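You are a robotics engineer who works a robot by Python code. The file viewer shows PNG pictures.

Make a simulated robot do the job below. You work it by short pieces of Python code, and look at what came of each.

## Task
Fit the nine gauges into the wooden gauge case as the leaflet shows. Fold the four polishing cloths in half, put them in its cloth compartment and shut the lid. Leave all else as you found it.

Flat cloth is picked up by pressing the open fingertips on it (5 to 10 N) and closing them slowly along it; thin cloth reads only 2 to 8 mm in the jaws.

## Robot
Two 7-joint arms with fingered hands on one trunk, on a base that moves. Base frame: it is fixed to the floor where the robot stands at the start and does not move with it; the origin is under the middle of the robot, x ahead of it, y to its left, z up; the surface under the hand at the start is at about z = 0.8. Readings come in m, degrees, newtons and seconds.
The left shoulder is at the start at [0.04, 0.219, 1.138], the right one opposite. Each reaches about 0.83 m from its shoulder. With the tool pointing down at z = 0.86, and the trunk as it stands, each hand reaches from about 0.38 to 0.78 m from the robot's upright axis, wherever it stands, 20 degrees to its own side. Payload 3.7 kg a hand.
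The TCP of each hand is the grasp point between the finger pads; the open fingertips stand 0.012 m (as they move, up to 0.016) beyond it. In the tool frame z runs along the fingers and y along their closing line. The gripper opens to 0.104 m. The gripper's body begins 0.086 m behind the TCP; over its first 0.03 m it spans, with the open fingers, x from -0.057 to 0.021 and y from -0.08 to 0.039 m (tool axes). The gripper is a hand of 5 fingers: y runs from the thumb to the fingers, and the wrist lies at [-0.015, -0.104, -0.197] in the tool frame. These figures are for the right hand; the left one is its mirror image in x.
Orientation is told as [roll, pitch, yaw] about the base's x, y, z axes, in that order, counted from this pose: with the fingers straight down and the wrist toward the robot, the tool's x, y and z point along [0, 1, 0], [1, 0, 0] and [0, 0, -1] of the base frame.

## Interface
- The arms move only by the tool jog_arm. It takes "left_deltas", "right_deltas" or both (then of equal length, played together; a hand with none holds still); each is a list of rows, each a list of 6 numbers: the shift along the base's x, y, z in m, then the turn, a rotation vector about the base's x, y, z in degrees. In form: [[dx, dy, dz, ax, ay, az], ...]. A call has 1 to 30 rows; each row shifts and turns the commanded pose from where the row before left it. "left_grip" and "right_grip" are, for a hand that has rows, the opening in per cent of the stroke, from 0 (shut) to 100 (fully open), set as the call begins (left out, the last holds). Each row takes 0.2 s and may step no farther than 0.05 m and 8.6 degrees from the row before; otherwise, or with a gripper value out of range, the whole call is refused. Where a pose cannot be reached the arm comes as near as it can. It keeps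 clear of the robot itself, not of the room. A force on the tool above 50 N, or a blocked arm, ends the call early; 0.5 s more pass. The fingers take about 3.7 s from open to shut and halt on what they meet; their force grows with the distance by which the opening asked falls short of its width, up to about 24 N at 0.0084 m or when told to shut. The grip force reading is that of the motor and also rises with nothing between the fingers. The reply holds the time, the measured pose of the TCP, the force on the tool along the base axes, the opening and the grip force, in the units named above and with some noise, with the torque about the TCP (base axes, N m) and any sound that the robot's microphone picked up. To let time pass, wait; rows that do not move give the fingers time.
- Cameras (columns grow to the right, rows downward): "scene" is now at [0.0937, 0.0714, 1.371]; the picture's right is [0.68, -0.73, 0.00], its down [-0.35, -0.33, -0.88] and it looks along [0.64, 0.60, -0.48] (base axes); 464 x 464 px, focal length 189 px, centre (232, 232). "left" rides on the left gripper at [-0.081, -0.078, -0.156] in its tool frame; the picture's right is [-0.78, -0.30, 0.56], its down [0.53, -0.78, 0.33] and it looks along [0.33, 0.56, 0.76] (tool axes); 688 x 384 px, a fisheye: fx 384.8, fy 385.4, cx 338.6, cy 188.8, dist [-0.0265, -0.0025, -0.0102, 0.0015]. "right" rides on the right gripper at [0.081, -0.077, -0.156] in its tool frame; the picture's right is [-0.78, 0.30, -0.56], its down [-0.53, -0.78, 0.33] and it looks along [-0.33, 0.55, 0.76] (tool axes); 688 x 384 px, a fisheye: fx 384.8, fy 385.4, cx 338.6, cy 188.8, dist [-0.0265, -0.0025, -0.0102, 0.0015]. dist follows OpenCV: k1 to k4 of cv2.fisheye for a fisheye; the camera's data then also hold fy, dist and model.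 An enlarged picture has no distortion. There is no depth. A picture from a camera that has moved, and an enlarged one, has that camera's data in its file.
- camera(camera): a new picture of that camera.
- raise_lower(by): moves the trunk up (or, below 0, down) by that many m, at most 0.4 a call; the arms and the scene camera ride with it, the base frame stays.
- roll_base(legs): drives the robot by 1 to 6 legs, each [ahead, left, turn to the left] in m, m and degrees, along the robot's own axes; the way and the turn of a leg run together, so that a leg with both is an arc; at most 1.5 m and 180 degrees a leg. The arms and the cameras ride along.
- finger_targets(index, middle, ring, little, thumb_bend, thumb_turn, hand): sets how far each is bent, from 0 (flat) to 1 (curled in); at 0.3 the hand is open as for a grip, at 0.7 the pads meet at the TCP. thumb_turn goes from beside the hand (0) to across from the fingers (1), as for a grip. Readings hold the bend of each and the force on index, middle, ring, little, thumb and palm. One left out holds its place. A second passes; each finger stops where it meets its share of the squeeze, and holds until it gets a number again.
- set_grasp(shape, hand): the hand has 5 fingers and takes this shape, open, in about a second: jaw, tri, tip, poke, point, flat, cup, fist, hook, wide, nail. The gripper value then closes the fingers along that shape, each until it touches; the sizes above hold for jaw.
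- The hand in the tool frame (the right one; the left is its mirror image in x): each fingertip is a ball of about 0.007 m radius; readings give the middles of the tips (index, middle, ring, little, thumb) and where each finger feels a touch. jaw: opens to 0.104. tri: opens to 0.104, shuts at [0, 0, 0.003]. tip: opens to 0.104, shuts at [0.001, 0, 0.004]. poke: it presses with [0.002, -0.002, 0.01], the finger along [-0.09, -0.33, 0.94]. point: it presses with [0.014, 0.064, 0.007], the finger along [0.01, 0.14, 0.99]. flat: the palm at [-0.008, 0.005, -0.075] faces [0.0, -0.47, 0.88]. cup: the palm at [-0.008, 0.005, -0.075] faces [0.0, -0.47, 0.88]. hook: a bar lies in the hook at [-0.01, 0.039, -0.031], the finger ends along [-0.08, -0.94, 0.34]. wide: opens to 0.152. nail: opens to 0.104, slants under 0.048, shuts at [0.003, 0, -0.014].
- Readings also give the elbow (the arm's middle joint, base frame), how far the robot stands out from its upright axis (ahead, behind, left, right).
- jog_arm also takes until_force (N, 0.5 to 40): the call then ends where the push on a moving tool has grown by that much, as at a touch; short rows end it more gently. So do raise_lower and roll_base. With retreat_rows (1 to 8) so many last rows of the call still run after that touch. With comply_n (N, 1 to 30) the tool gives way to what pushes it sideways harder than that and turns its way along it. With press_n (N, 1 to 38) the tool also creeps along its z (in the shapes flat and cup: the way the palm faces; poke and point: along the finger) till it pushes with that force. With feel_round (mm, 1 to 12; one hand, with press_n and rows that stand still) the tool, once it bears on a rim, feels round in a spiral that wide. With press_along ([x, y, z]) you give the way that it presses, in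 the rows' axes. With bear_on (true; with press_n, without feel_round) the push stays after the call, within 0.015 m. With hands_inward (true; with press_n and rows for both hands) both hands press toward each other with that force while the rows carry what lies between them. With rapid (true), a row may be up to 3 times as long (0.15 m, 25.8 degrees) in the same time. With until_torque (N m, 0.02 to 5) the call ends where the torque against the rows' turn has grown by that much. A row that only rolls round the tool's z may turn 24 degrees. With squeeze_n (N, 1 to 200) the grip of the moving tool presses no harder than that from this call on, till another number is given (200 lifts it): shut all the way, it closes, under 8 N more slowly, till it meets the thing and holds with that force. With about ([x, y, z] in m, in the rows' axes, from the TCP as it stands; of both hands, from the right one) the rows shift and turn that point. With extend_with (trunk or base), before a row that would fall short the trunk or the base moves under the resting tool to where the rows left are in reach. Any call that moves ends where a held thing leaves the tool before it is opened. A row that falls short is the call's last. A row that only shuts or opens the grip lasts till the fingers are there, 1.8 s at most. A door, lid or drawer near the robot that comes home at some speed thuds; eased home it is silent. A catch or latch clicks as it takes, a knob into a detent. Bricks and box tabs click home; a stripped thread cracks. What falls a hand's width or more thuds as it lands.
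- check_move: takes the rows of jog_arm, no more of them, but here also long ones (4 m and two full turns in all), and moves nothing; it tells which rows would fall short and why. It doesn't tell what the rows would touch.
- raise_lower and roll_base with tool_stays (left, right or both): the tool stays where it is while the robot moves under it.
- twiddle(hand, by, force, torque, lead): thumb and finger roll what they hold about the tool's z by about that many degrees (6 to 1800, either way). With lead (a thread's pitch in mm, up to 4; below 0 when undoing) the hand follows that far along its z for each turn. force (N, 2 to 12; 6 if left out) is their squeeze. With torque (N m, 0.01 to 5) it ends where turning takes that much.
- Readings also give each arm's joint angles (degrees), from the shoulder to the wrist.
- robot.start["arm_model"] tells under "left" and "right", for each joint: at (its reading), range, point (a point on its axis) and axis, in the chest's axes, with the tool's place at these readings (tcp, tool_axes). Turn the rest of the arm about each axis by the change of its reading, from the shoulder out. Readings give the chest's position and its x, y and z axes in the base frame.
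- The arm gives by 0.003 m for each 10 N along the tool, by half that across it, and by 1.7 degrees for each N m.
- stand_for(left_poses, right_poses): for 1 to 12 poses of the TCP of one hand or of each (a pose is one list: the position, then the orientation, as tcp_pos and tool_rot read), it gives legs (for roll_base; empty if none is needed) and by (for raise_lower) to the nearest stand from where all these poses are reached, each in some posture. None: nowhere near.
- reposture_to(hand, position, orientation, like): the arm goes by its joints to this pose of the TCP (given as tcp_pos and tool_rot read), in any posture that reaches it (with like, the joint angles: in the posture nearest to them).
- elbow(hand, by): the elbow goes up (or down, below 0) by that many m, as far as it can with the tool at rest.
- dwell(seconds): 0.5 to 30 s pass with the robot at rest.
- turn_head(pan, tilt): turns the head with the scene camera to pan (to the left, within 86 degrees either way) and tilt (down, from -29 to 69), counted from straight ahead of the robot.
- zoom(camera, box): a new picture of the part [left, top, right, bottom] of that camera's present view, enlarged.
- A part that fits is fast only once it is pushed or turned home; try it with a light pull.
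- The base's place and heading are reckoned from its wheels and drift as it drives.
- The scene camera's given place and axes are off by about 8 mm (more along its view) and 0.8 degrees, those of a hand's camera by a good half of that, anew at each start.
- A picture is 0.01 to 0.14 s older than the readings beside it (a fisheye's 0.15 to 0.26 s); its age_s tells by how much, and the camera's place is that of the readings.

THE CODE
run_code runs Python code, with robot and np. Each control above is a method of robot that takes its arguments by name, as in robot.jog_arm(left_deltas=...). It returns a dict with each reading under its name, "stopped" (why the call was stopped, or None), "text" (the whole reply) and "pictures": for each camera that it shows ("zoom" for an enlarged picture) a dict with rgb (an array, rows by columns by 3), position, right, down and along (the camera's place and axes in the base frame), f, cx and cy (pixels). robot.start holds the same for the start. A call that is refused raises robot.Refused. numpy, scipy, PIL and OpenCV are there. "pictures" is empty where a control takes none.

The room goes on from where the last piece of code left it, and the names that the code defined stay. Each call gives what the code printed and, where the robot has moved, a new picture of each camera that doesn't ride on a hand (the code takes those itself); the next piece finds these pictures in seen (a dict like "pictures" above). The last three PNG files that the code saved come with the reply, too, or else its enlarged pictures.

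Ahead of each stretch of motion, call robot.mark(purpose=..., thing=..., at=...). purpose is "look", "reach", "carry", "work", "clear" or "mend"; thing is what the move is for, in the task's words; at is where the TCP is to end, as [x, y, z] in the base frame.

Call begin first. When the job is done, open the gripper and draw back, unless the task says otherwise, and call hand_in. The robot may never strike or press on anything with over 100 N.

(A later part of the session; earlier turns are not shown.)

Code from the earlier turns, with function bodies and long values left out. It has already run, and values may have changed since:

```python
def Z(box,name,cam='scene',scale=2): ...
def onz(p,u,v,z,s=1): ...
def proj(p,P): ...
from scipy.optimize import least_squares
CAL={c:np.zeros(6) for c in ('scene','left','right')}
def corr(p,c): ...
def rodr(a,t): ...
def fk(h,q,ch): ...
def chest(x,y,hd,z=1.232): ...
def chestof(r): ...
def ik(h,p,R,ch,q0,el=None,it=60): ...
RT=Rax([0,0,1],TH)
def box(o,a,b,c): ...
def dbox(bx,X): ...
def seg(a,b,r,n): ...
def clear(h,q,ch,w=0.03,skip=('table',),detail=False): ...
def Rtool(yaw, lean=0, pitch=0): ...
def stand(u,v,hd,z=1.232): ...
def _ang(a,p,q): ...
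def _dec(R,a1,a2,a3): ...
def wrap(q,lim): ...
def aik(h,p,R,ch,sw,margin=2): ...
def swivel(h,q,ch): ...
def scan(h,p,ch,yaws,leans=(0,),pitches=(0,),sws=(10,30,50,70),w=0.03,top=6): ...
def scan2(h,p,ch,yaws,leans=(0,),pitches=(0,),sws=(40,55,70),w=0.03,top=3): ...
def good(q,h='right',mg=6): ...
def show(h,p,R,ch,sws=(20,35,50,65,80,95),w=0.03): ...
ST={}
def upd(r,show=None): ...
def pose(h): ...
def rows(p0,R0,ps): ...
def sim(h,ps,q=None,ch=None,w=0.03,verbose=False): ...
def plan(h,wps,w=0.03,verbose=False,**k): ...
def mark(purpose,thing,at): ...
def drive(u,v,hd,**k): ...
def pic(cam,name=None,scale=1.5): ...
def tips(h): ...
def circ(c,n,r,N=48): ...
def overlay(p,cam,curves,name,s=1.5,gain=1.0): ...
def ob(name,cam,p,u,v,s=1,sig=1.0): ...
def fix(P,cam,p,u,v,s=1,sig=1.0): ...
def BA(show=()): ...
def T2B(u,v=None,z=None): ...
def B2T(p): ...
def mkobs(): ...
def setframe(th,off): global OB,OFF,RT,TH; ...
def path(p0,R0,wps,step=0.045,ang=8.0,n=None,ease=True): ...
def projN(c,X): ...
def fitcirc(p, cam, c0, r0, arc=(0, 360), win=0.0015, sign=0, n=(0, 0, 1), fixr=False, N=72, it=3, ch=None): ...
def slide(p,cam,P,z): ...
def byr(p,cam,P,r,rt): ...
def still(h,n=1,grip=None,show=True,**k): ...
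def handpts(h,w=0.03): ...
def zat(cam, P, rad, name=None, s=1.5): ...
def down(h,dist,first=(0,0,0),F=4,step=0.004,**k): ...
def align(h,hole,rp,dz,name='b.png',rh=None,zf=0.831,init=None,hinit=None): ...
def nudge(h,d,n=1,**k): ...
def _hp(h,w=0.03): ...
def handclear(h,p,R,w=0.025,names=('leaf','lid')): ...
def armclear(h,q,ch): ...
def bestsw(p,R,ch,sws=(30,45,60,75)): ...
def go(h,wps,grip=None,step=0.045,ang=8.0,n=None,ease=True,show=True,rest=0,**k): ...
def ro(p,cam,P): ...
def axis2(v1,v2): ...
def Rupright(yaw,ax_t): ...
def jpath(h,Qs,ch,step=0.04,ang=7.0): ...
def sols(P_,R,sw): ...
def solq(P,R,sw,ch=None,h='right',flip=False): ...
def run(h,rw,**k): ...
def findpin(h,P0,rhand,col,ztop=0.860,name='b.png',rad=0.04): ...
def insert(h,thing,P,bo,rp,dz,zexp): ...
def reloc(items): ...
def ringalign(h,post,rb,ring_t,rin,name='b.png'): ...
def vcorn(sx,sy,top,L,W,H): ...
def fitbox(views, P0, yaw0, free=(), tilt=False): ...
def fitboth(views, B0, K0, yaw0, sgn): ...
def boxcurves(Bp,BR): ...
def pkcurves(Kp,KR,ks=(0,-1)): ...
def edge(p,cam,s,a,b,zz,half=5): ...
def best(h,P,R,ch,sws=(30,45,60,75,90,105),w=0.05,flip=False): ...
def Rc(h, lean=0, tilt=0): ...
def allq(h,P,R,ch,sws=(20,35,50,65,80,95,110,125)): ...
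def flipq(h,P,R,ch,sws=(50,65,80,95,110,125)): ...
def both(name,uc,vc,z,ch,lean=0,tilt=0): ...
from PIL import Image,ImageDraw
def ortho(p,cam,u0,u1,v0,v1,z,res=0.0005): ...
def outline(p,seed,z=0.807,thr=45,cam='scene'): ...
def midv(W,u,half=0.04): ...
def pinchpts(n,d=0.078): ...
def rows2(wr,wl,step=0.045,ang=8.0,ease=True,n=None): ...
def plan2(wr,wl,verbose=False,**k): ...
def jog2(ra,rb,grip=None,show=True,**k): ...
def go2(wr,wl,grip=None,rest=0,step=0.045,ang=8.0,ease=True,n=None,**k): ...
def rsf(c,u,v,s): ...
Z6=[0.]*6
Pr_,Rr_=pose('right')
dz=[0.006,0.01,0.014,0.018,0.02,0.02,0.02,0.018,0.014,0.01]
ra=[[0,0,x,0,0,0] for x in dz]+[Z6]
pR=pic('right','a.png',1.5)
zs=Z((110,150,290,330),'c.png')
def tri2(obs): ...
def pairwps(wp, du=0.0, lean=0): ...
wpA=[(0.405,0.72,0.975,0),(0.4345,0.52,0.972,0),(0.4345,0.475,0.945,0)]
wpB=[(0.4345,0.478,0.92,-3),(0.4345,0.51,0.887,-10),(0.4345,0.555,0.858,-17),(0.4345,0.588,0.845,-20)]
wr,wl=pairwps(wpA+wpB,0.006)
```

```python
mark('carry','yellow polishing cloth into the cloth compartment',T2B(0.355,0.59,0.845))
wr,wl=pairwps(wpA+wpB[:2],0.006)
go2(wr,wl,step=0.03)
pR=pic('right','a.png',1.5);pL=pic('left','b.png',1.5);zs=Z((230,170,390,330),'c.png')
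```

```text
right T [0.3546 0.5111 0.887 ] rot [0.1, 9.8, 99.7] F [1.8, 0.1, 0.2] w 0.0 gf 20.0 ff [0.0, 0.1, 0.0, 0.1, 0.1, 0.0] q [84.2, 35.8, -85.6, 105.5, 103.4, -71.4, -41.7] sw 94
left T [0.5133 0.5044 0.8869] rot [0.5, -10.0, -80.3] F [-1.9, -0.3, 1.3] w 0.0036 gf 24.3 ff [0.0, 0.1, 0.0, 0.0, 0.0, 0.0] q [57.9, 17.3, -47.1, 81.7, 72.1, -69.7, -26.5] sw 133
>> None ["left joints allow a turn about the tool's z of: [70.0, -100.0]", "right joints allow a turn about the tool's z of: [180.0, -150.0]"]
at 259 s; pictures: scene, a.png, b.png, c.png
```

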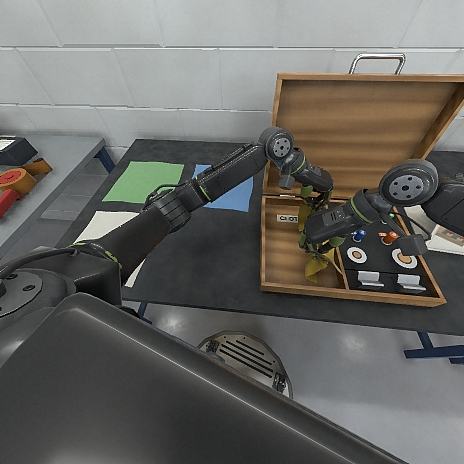

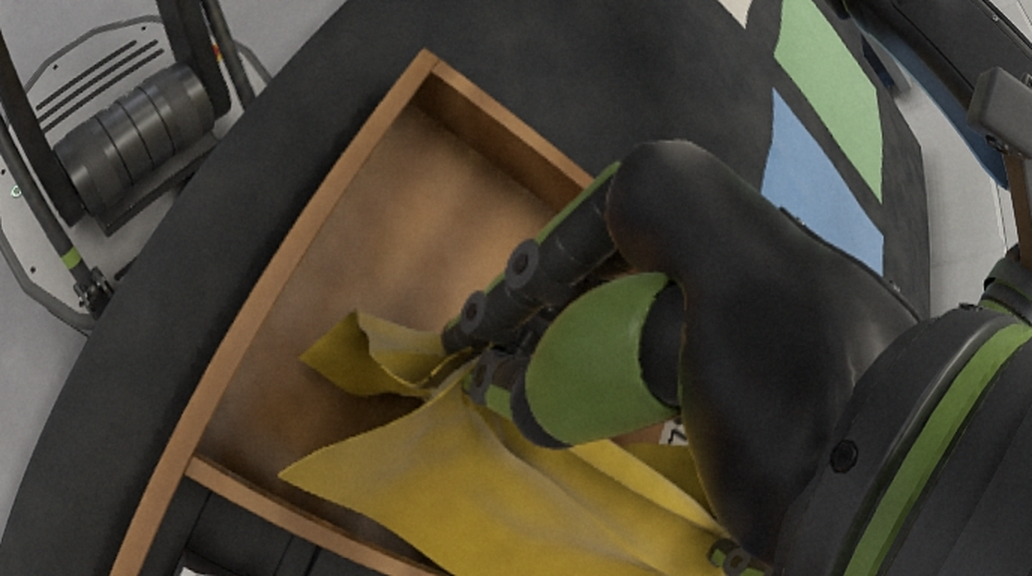

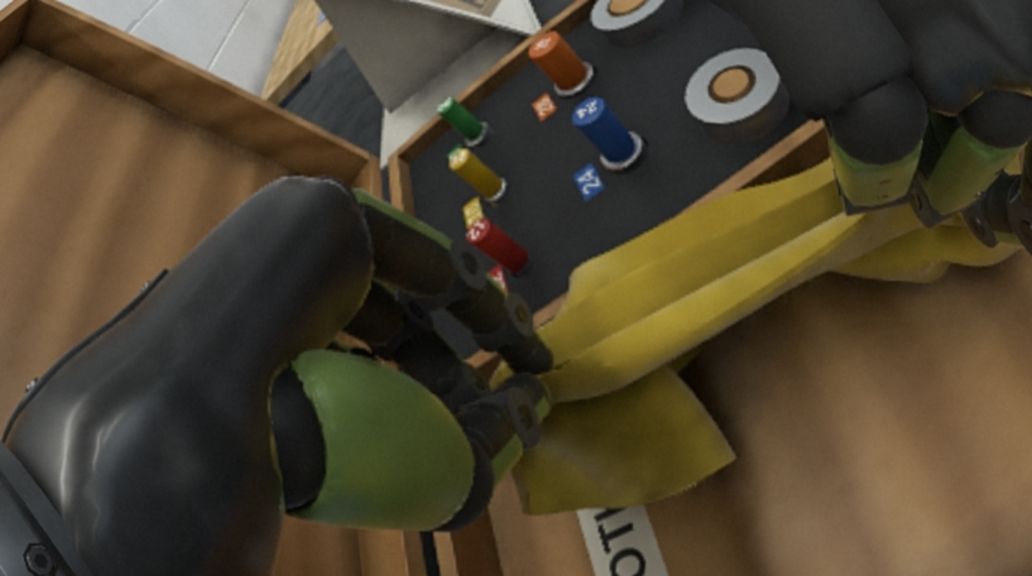

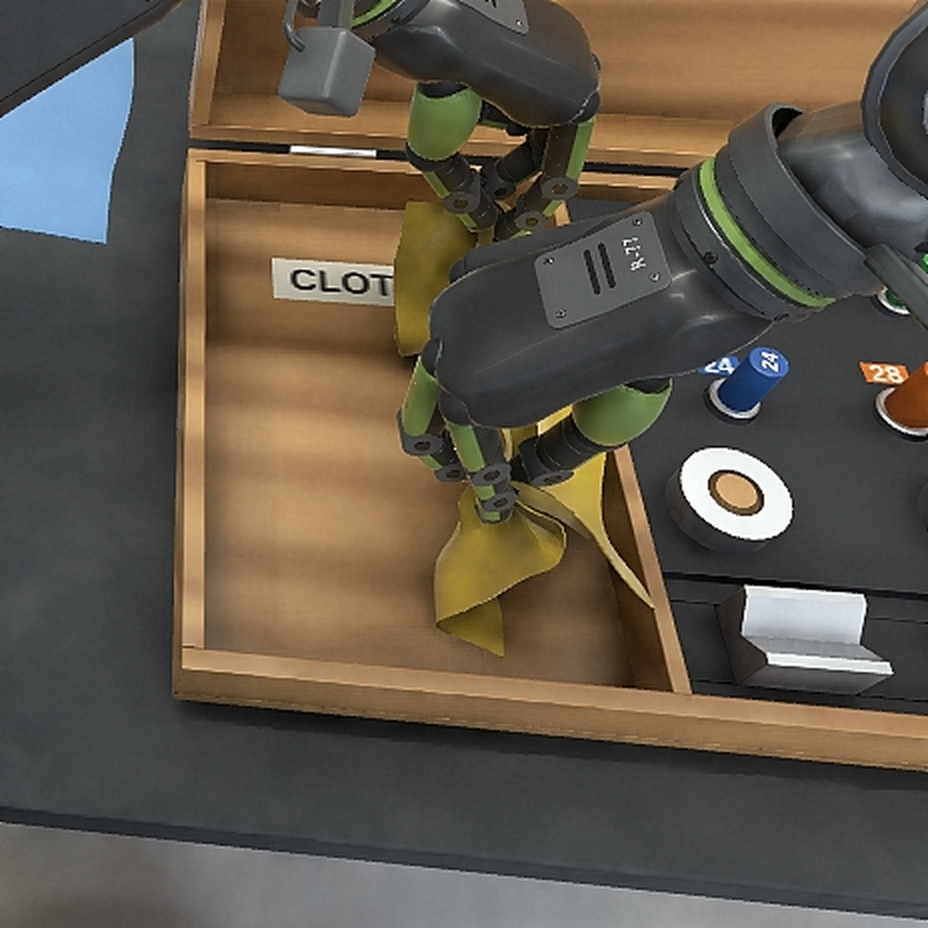

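```python
wr,wl=pairwps([(0.4345,0.555,0.882,-17),(0.4345,0.585,0.868,-22),(0.4345,0.595,0.852,-24)],-0.001)
plan2(wr,wl,step=0.02)
go2(wr,wl,step=0.02,rest=1)
pR=pic('right','a.png',1.5);pL=pic('left','b.png',1.5);zs=Z((230,170,390,330),'c.png')
```

```text
sim worst (np.float64(0.19), 'lid/hand', 6) err 0.0001 end q [ 87.  14. -95. 101.  91. -73. -22.] sw 89 rows 7
sim worst (np.float64(0.037), 'lid/hand', 6) err 0.0002 end q [ 39.  32. -35.  92.  87. -60. -44.] sw 133 rows 7
every row is in reach
left fingertips at the last pose, as now bent (base frame): [[0.424, 0.677, 0.854], [0.439, 0.701, 0.852], [0.45, 0.728, 0.91], [0.462, 0.733, 0.913], [0.427, 0.692, 0.853]]
right fingertips at the last pose, as now bent (base frame): [[0.264, 0.674, 0.846], [0.282, 0.679, 0.846], [0.294, 0.699, 0.914], [0.306, 0.703, 0.919], [0.275, 0.67, 0.852]]
right T [0.3564 0.6005 0.8523] rot [-0.2, 24.1, 99.7] F [1.1, -0.1, 0.0] w 0.0 gf 20.0 ff [0.1, 0.0, 0.0, 0.0, 0.1, 0.0] q [86.8, 14.1, -94.3, 101.4, 90.5, -73.6, -22.0] sw 89
left T [0.5149 0.5939 0.8523] rot [-0.1, -24.1, -80.1] F [-2.0, -0.5, 1.7] w 0.0036 gf 24.1 ff [0.0, 0.1, 0.0, 0.1, 0.0, 0.0] q [39.3, 31.4, -34.8, 91.3, 86.8, -60.4, -44.5] sw 134
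>> None ["left joints allow a turn about the tool's z of: [140.0, -100.0]", "right joints allow a turn about the tool's z of: [160.0, -110.0]"]
at 261 s; pictures: scene, a.png, b.png, c.png
```

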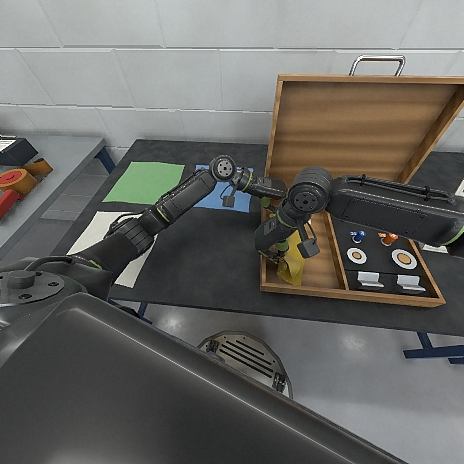

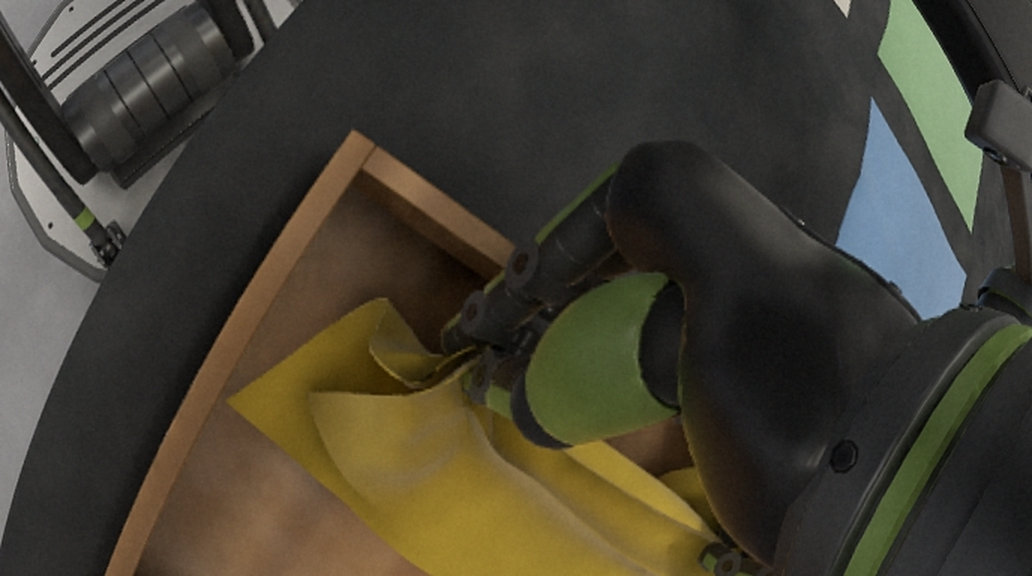

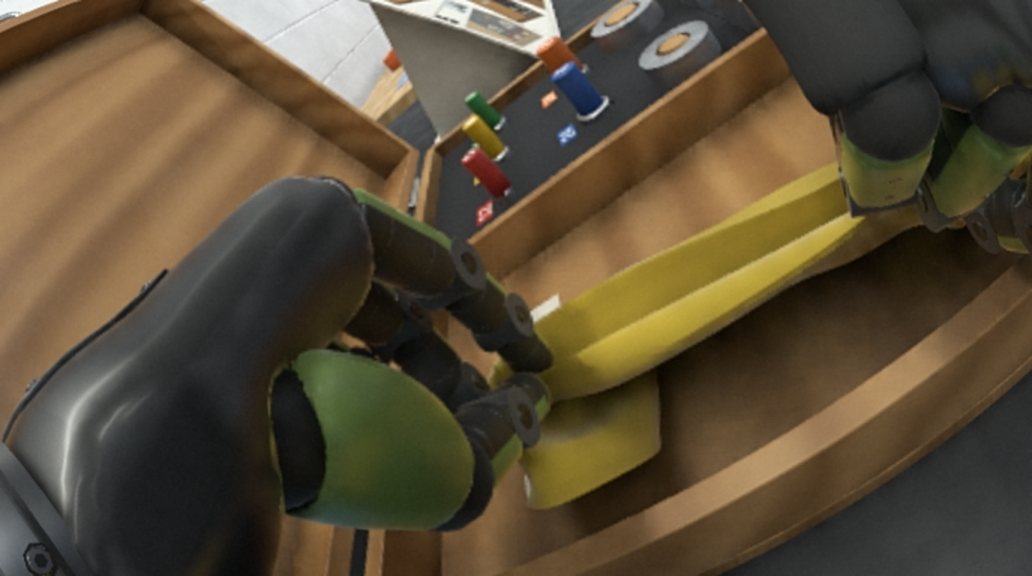

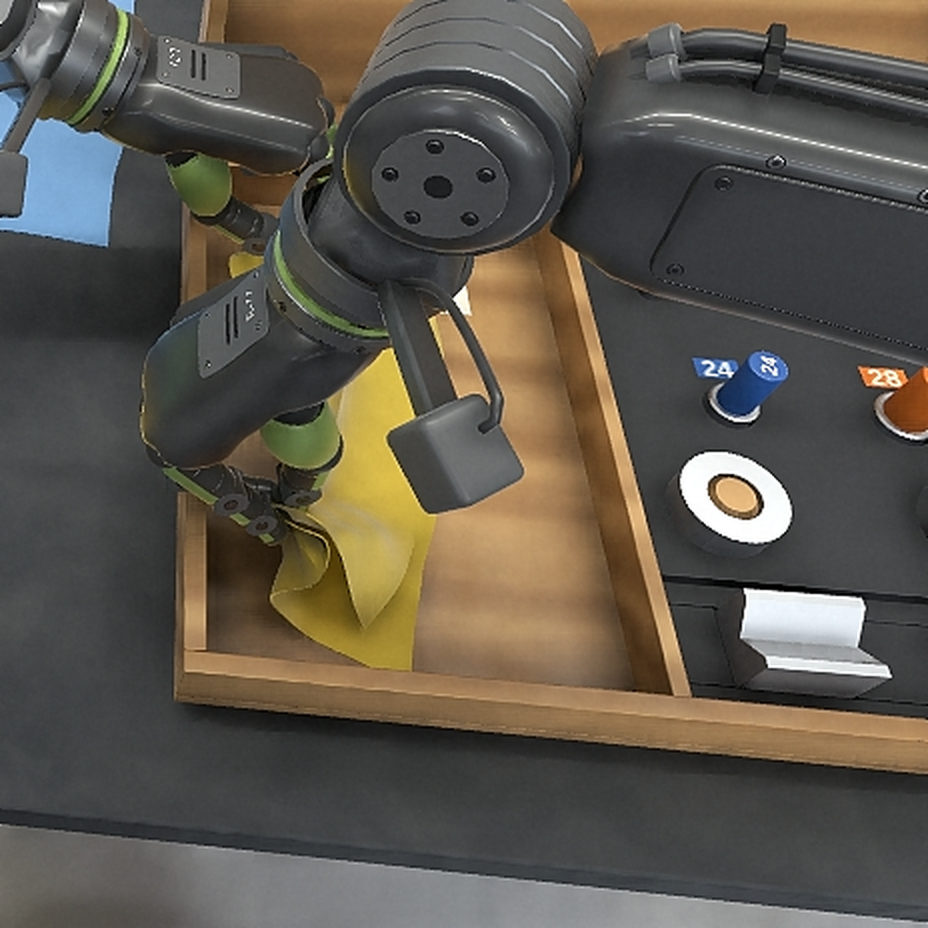

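```python
Pr_,Rr_=pose('right')
mark('clear','yellow polishing cloth',Pr_+[0,0,0.1])
r=jog2([Z6]*5,[Z6]*5,grip=28)
pR=pic('right','a.png',1.5);pL=pic('left','b.png',1.5)
wr,wl=pairwps([(0.4345,0.605,0.885,-20),(0.42,0.66,0.94,-8)],0.0)
go2(wr,wl,grip=45,step=0.03)
zs=Z((250,180,370,300),'c.png')
```

```text
right T [0.3556 0.5947 0.8547] rot [-0.4, 24.0, 99.4] F [0.9, -13.1, 9.2] w 0.0281 gf 0.0 ff [0.0, 14.9, 0.1, 0.0, 0.1, 0.0] q [87.0, 14.8, -94.0, 101.8, 90.6, -73.8, -22.1] sw 89
left T [0.5144 0.5927 0.8515] rot [-0.1, -24.0, -80.2] F [-0.5, 0.0, 1.6] w 0.0314 gf 0.0 ff [0.0, 0.0, 0.0, 0.1, 0.0, 0.0] q [39.2, 31.5, -34.8, 91.1, 86.8, -60.4, -44.7] sw 134
>> None ["left joints allow a turn about the tool's z of: [140.0, -100.0]", "right joints allow a turn about the tool's z of: [160.0, -110.0]"]
right T [0.341  0.6667 0.9394] rot [0.3, 8.1, 99.9] F [-0.4, 0.0, 0.2] w 0.0475 gf 0.2 ff [0.0, 0.1, 0.0, 0.0, 0.0, 0.1] q [89.6, 14.1, -83.1, 104.6, 100.7, -69.3, -19.3] sw 95
left T [0.4997 0.661  0.9383] rot [-0.4, -8.0, -80.2] F [0.1, -0.5, 1.4] w 0.0459 gf 0.1 ff [0.0, 0.0, 0.0, 0.1, 0.1, 0.0] q [54.6, 40.4, -37.9, 101.4, 86.7, -79.1, -25.3] sw 127
>> None ["left joints allow a turn about the tool's z of: [150.0, -100.0]", "right joints allow a turn about the tool's z of: [170.0, -130.0]"]
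at 267 s; pictures: scene, a.png, b.png, c.png
```

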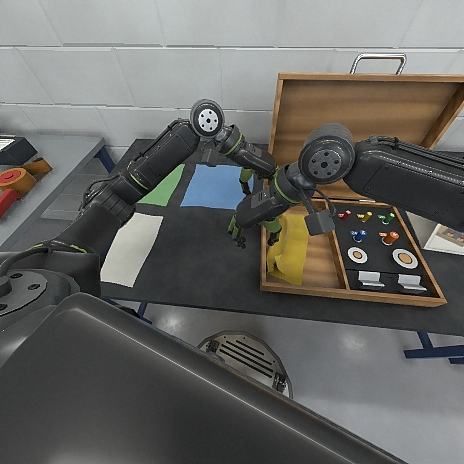

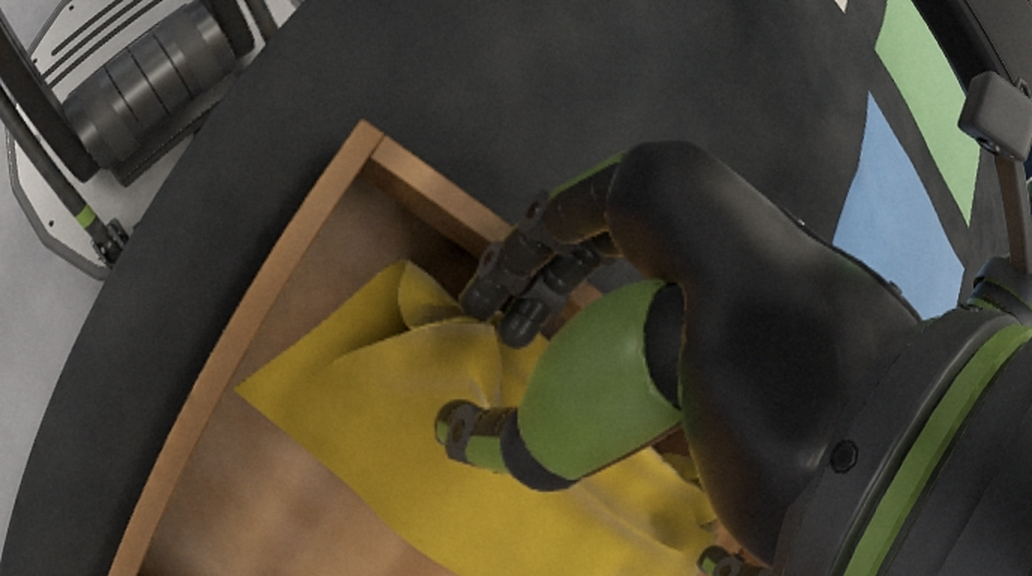

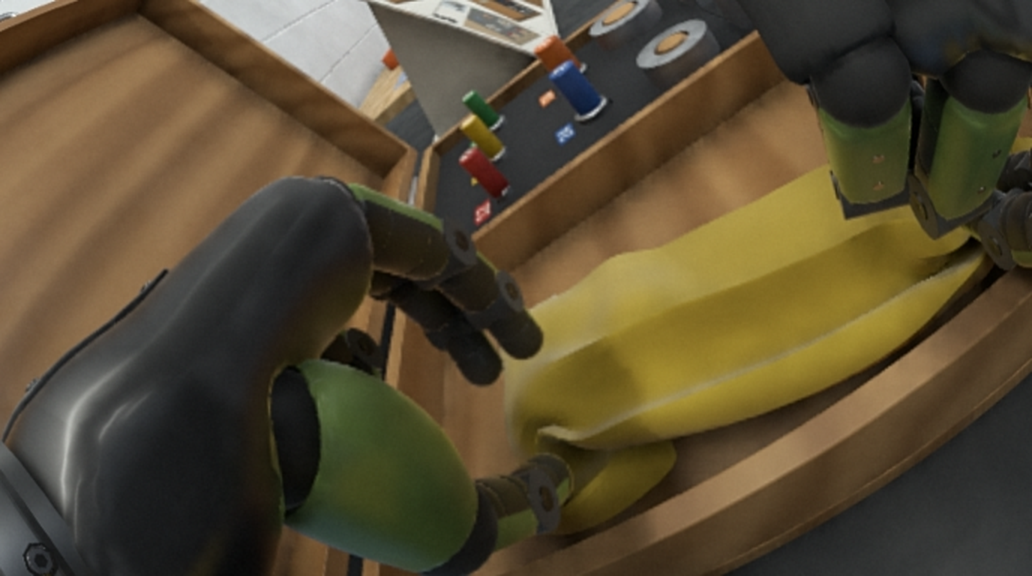

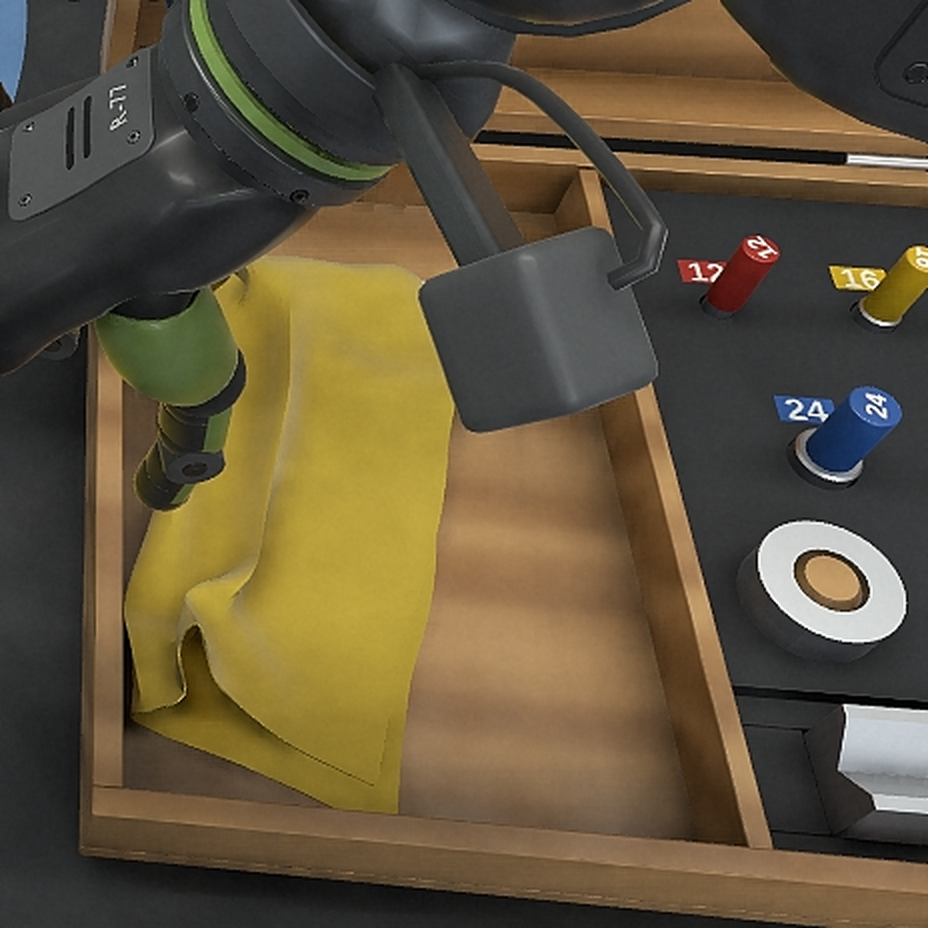

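```python
zL=zat('left',T2B(0.46,0.57,0.82),0.13,'b.png',1.5); pR=pic('right','a.png',1.5)
c=corr(zs,CAL['scene']);print('FL',B2T(onz(c,80,812,.843,2)),'divF',B2T(onz(c,762,848,.843,2)),'postS',B2T(onz(c,831,580,.8485,2)))
im=ortho(zs,'scene',0.27,0.6,0.42,0.66,0.818,0.0004);Image.fromarray(im).save('c.png')
```

```text
FL [0.2788 0.6481 0.843 ] divF [0.2868 0.4335 0.843 ] postS [0.3838 0.3885 0.8485]
at 267 s; pictures: b.png, a.png, c.png
```

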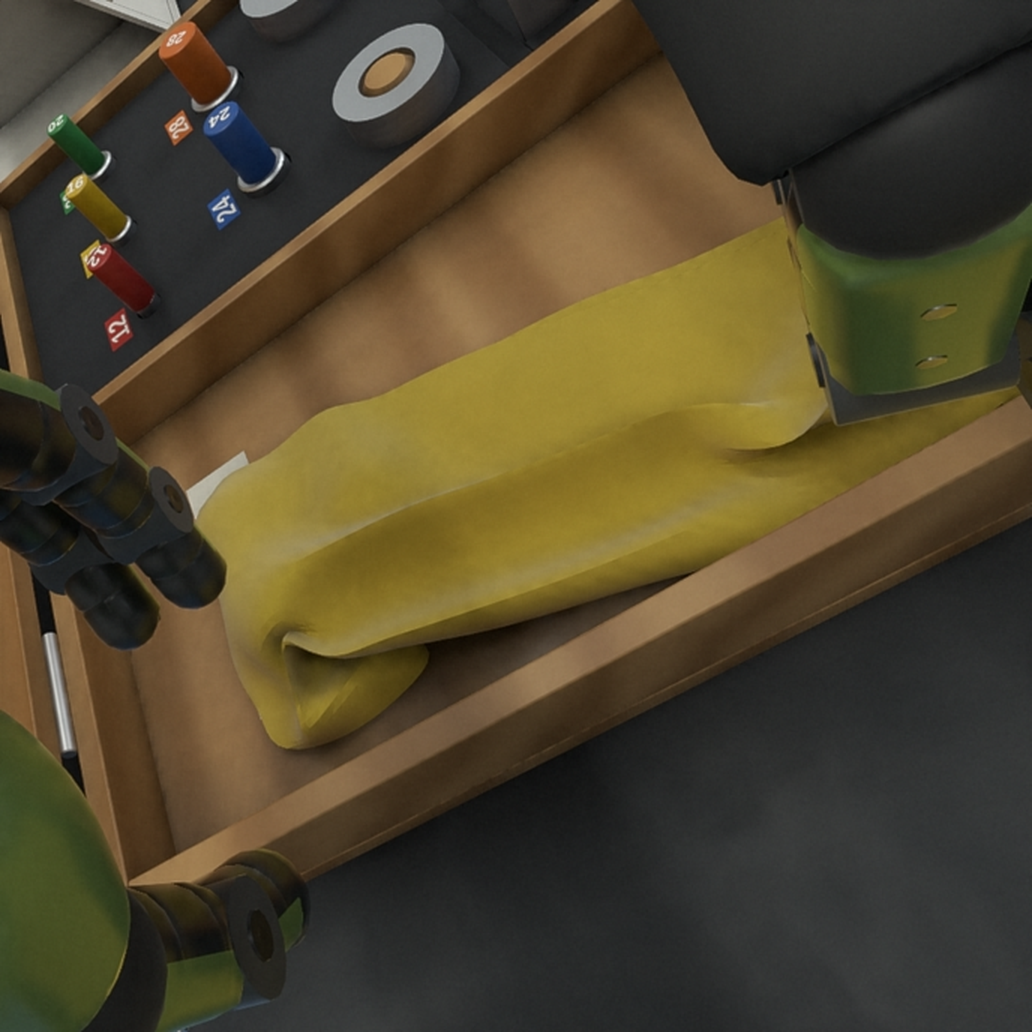

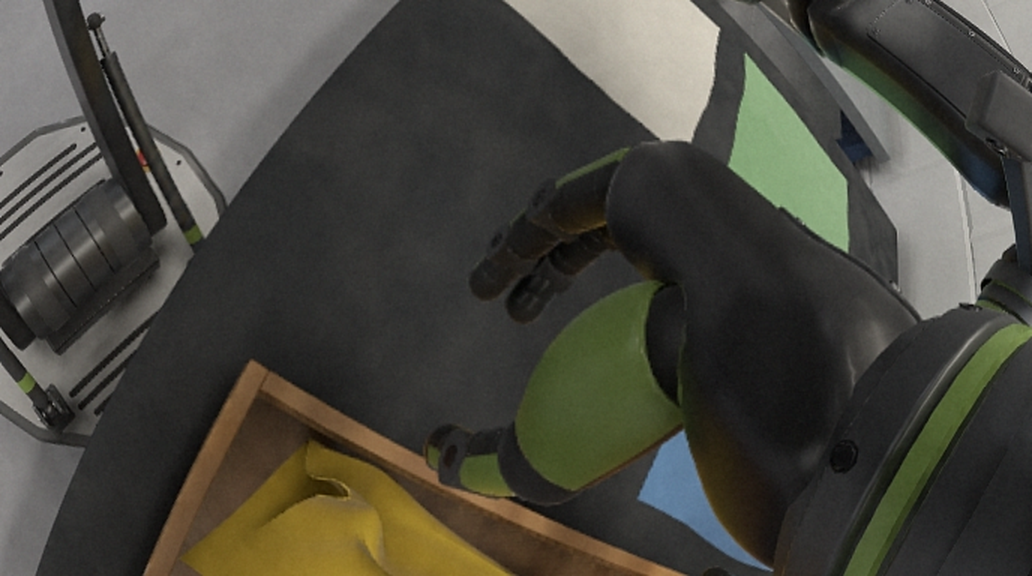

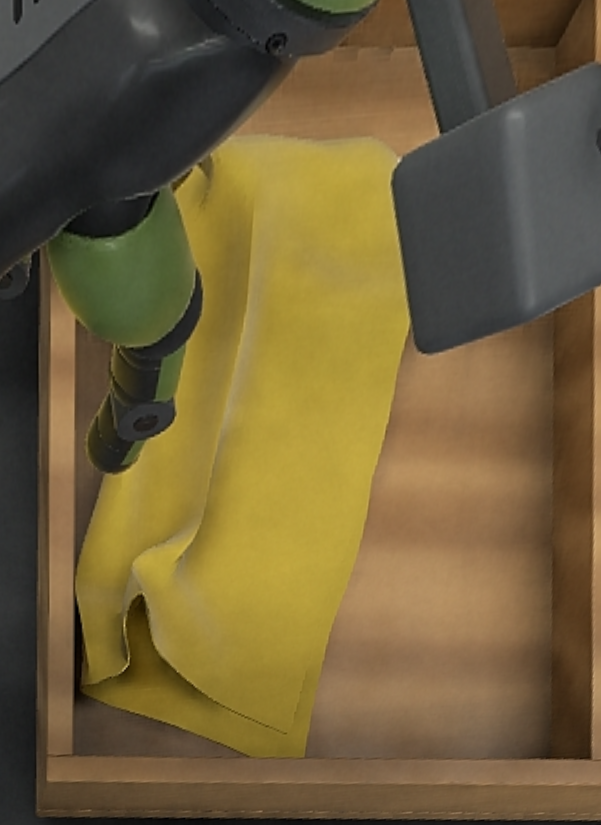

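```python
zL=zat('left',T2B(0.515,0.555,0.82),0.065,'b.png',1.5); zR=zat('right',T2B(0.34,0.58,0.82),0.06,'a.png',1.5); zs2=Z((270,200,320,250),'c.png')
```

```text
at 267 s; pictures: b.png, a.png, c.png
```

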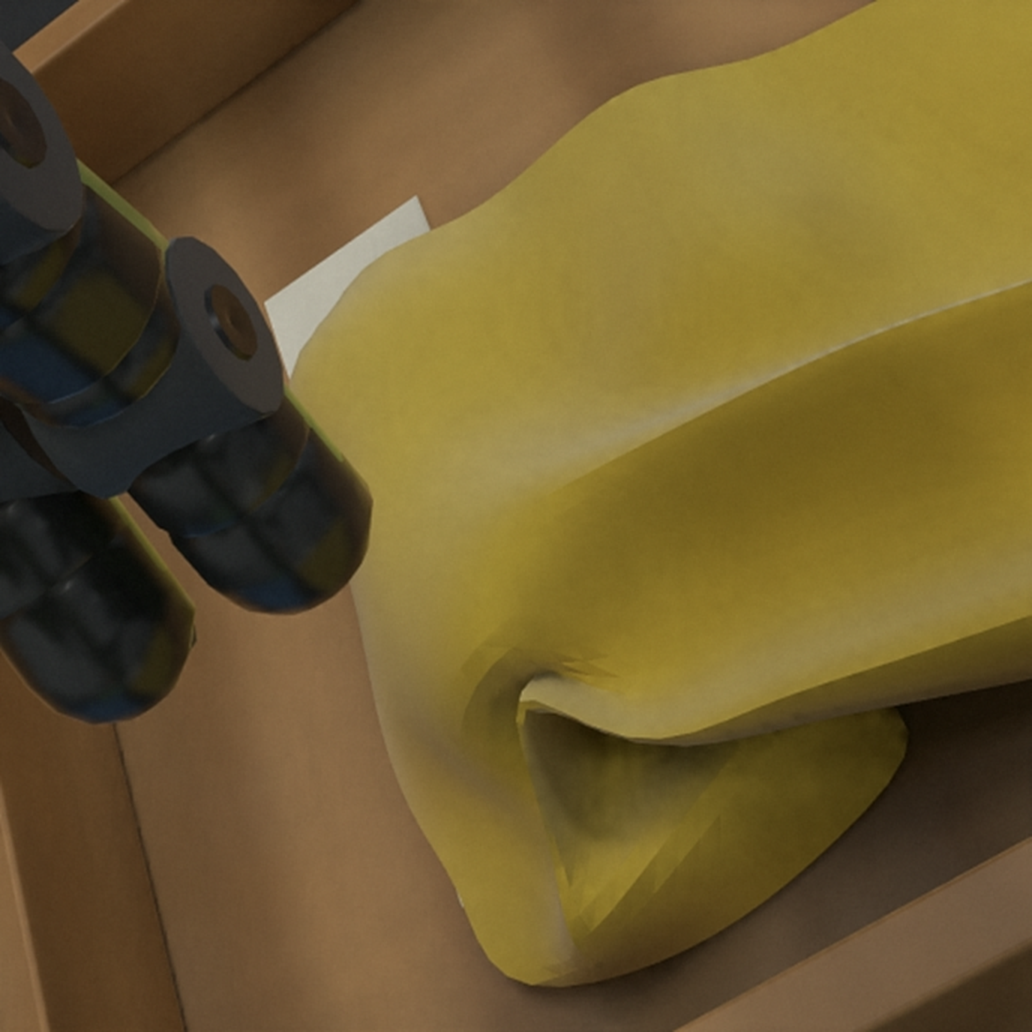

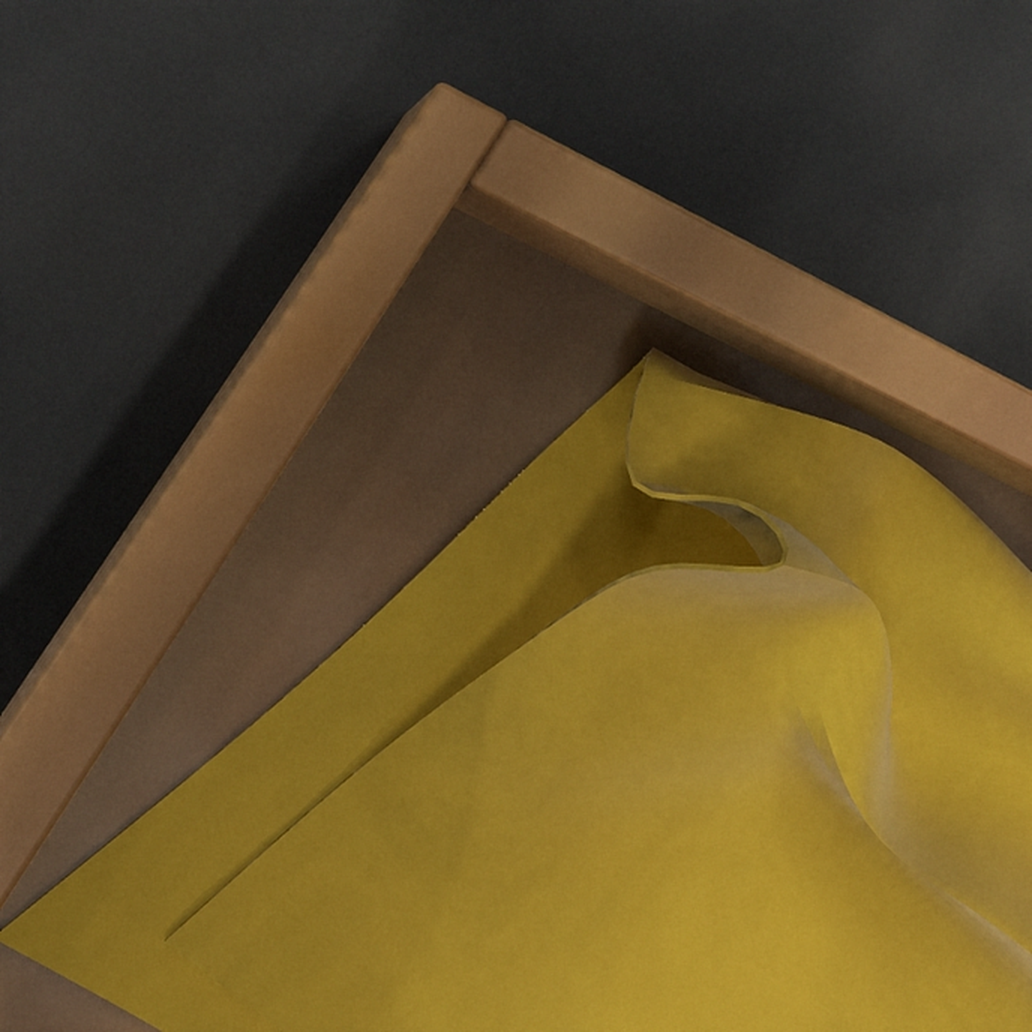

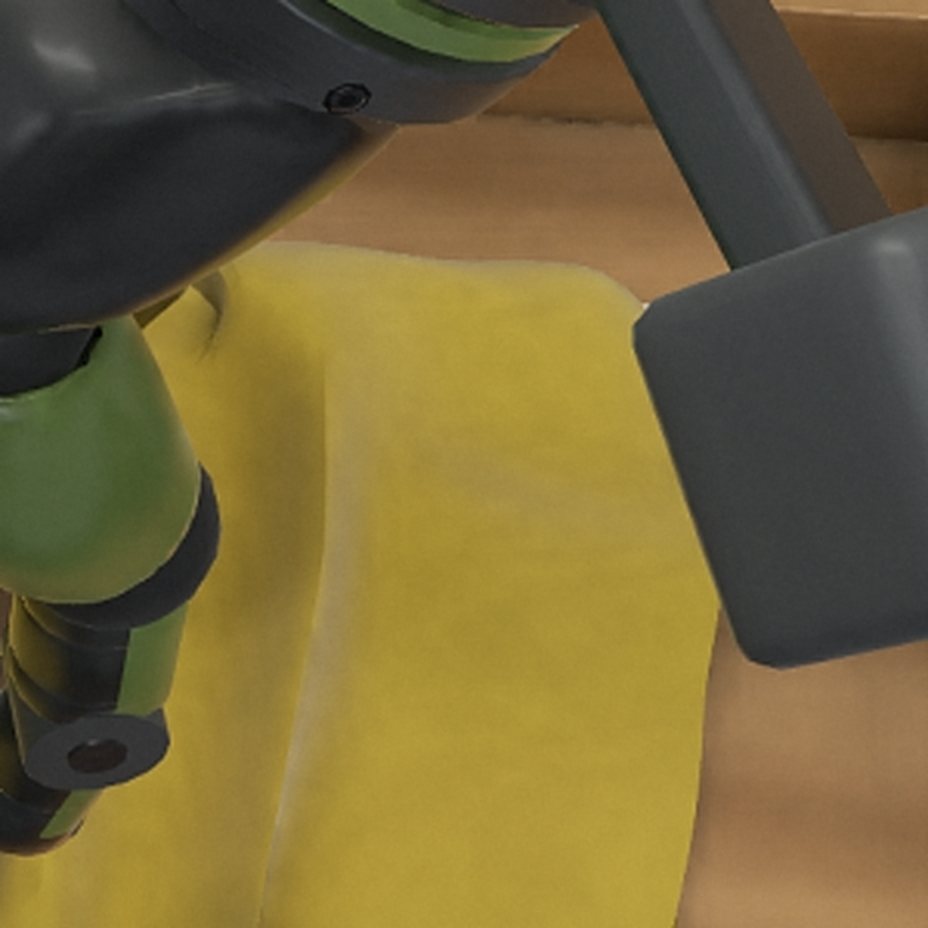

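```python
print('arch',tri2([(zs,'scene',193,626,2),(zR,'right',783,552,1.5)]),'top corner',tri2([(zs,'scene',376,785,2),(zR,'right',165,940,1.5)]),'fold end',tri2([(zs,'scene',132,718,2),(zR,'right',652,349,1.5)]))
mark('mend','yellow polishing cloth: free its top layer',T2B(0.335,0.51,0.824))
wr=[(T2B(0.336,0.585,0.89),Rc('right')),(T2B(0.335,0.551,0.838),Rc('right'))]
wl=[(T2B(0.499,0.555,0.89),Rc('left')),(T2B(0.497,0.514,0.84),Rc('left'))]
plan2(wr,wl,step=0.03)
go2(wr,wl,grip=6,step=0.03,rest=1)
zs=Z((250,180,370,300),'c.png');zL=zat('left',pose('left')[0],0.08,'b.png',1.2); zR=zat('right',pose('right')[0],0.08,'a.png',1.2)
```

```text
arch (array([0.3485, 0.6088, 0.8423]), np.float64(2.2)) top corner (array([0.3084, 0.5411, 0.8129]), np.float64(5.5)) fold end (array([0.3249, 0.6264, 0.8142]), np.float64(1.4))
sim worst (np.float64(0.185), 'table/arm', 7) err 0.0002 end q [ 73.  37. -84. 108. 101. -62. -44.] sw 98 rows 8
sim worst (np.float64(0.051), 'lid/hand', 7) err 0.0002 end q [ 58.  17. -54.  81.  68. -72. -23.] sw 128 rows 8
every row is in reach
left fingertips at the last pose, as now bent (base frame): [[0.423, 0.579, 0.836], [0.441, 0.581, 0.836], [0.45, 0.622, 0.895], [0.461, 0.624, 0.902], [0.422, 0.641, 0.837]]
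right fingertips at the last pose, as now bent (base frame): [[0.248, 0.649, 0.834], [0.265, 0.653, 0.834], [0.287, 0.618, 0.893], [0.298, 0.619, 0.9], [0.267, 0.589, 0.835]]
right T [0.3349 0.5514 0.8378] rot [0.0, -0.1, 99.8] F [-0.3, -0.1, 0.2] w 0.0066 gf 0.0 ff [0.1, 0.1, 0.1, 0.1, 0.0, 0.0] q [73.0, 36.9, -83.8, 108.5, 100.5, -61.9, -44.1] sw 98
left T [0.4965 0.5128 0.8394] rot [-0.1, 0.1, -80.4] F [0.0, -0.3, 1.3] w 0.0059 gf 0.2 ff [0.1, 0.0, 0.0, 0.0, 0.1, 0.0] q [58.4, 16.1, -53.8, 80.4, 68.1, -73.0, -22.8] sw 128
>> None ["left joints allow a turn about the tool's z of: [70.0, -90.0]", "right joints allow a turn about the tool's z of: [170.0, -80.0]"]
at 270 s; pictures: scene, c.png, b.png, a.png
```

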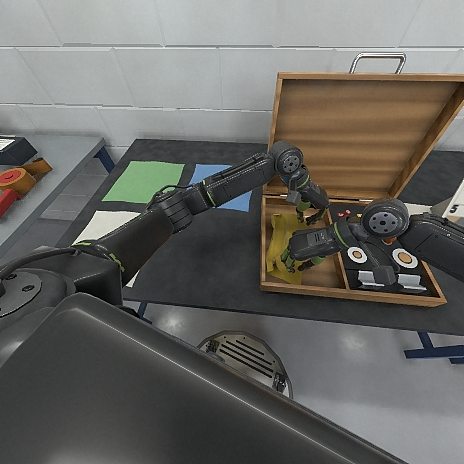

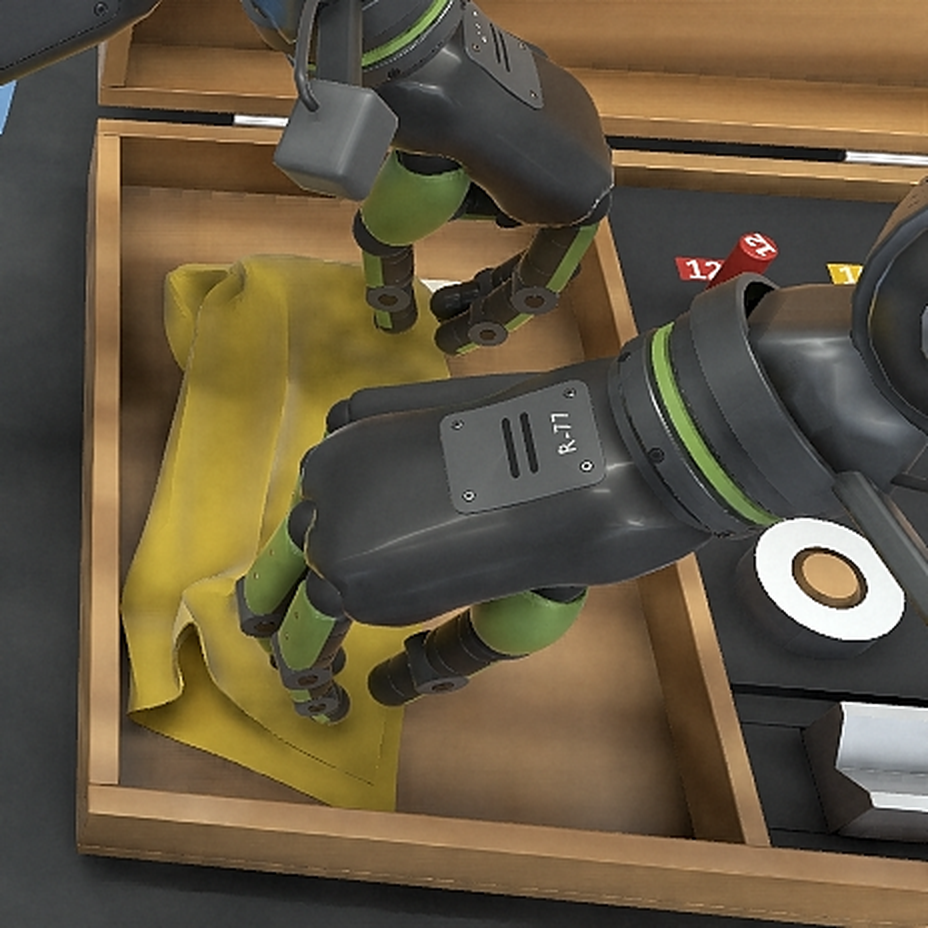

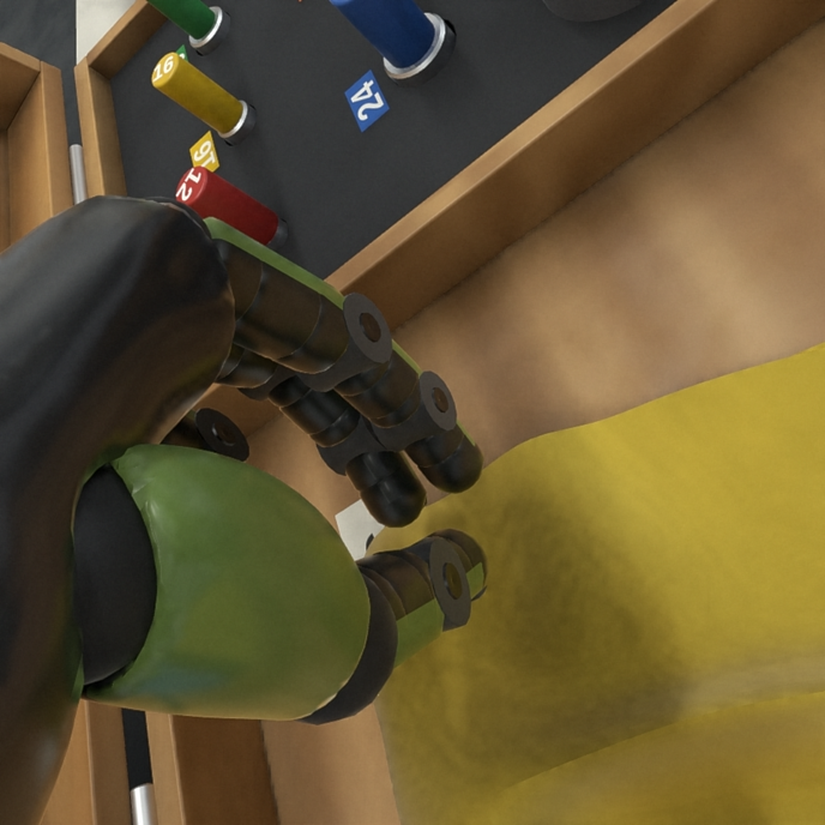

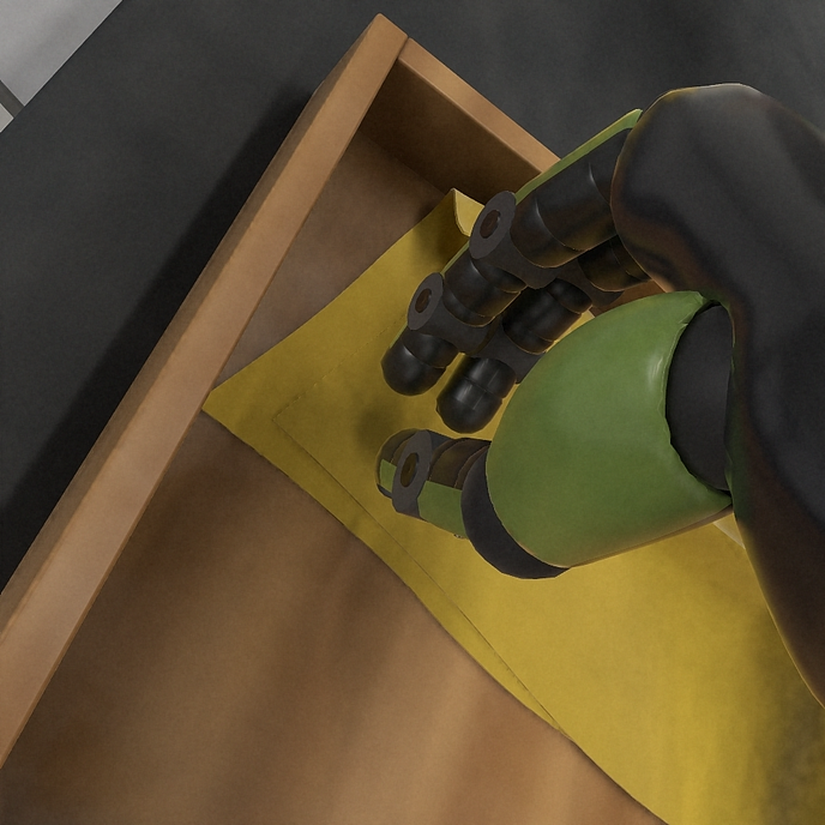

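```python
def trow(du,dv,dz,rot=(0,0,0)):
    d=RT@np.array([du,dv,dz]);a=RT@np.array(rot,float);return [float(x) for x in np.r_[d,a]]
ra=[trow(0,0,-0.008)]+[Z6]*4; rb=[trow(0,0.005,-0.010)]+[Z6]*4
r=jog2(ra,rb,press_n=2.5)
ra=[trow(0.0003,-0.006,0)]*7; rb=[trow(0,-0.004,0)]*7
r=jog2(ra,rb,press_n=2.5)
zs=Z((250,180,370,300),'c.png');zL=zat('left',pose('left')[0],0.1,'b.png',1.2); zR=zat('right',pose('right')[0],0.1,'a.png',1.2)
```

```text
right T [0.3353 0.5513 0.8252] rot [-0.1, -0.1, 99.8] F [-0.2, -0.2, 0.3] w 0.0066 gf 0.1 ff [0.0, 0.0, 0.0, 0.0, 0.0, 0.0] q [71.7, 36.7, -84.4, 107.8, 99.5, -61.0, -45.0] sw 98
left T [0.4964 0.5176 0.8326] rot [0.0, 0.1, -80.4] F [0.1, -0.1, 1.0] w 0.0059 gf 0.1 ff [0.0, 0.0, 0.0, 0.1, 0.0, 0.0] q [57.5, 16.8, -53.8, 80.9, 68.0, -72.5, -23.3] sw 128
>> None ["left joints allow a turn about the tool's z of: [70.0, -90.0]", "right joints allow a turn about the tool's z of: [180.0, -90.0]"]
right T [0.3373 0.5096 0.822 ] rot [-0.1, -0.3, 99.8] F [-0.1, 1.9, 3.8] w 0.0069 gf 0.1 ff [0.0, 0.0, 0.0, 0.0, 0.1, 0.0] q [70.4, 41.8, -82.5, 105.8, 103.1, -63.4, -52.8] sw 98
left T [0.4969 0.4902 0.8307] rot [-0.1, 0.1, -80.4] F [-0.1, -0.2, 1.2] w 0.0059 gf 0.0 ff [0.0, 0.0, 0.0, 0.1, 0.0, 0.0] q [59.0, 12.3, -54.7, 75.5, 66.8, -71.4, -23.8] sw 129
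>> None ["left joints allow a turn about the tool's z of: [50.0, -100.0]", "right joints allow a turn about the tool's z of: [180.0, -150.0]"]
at 273 s; pictures: scene, c.png, b.png, a.png
```

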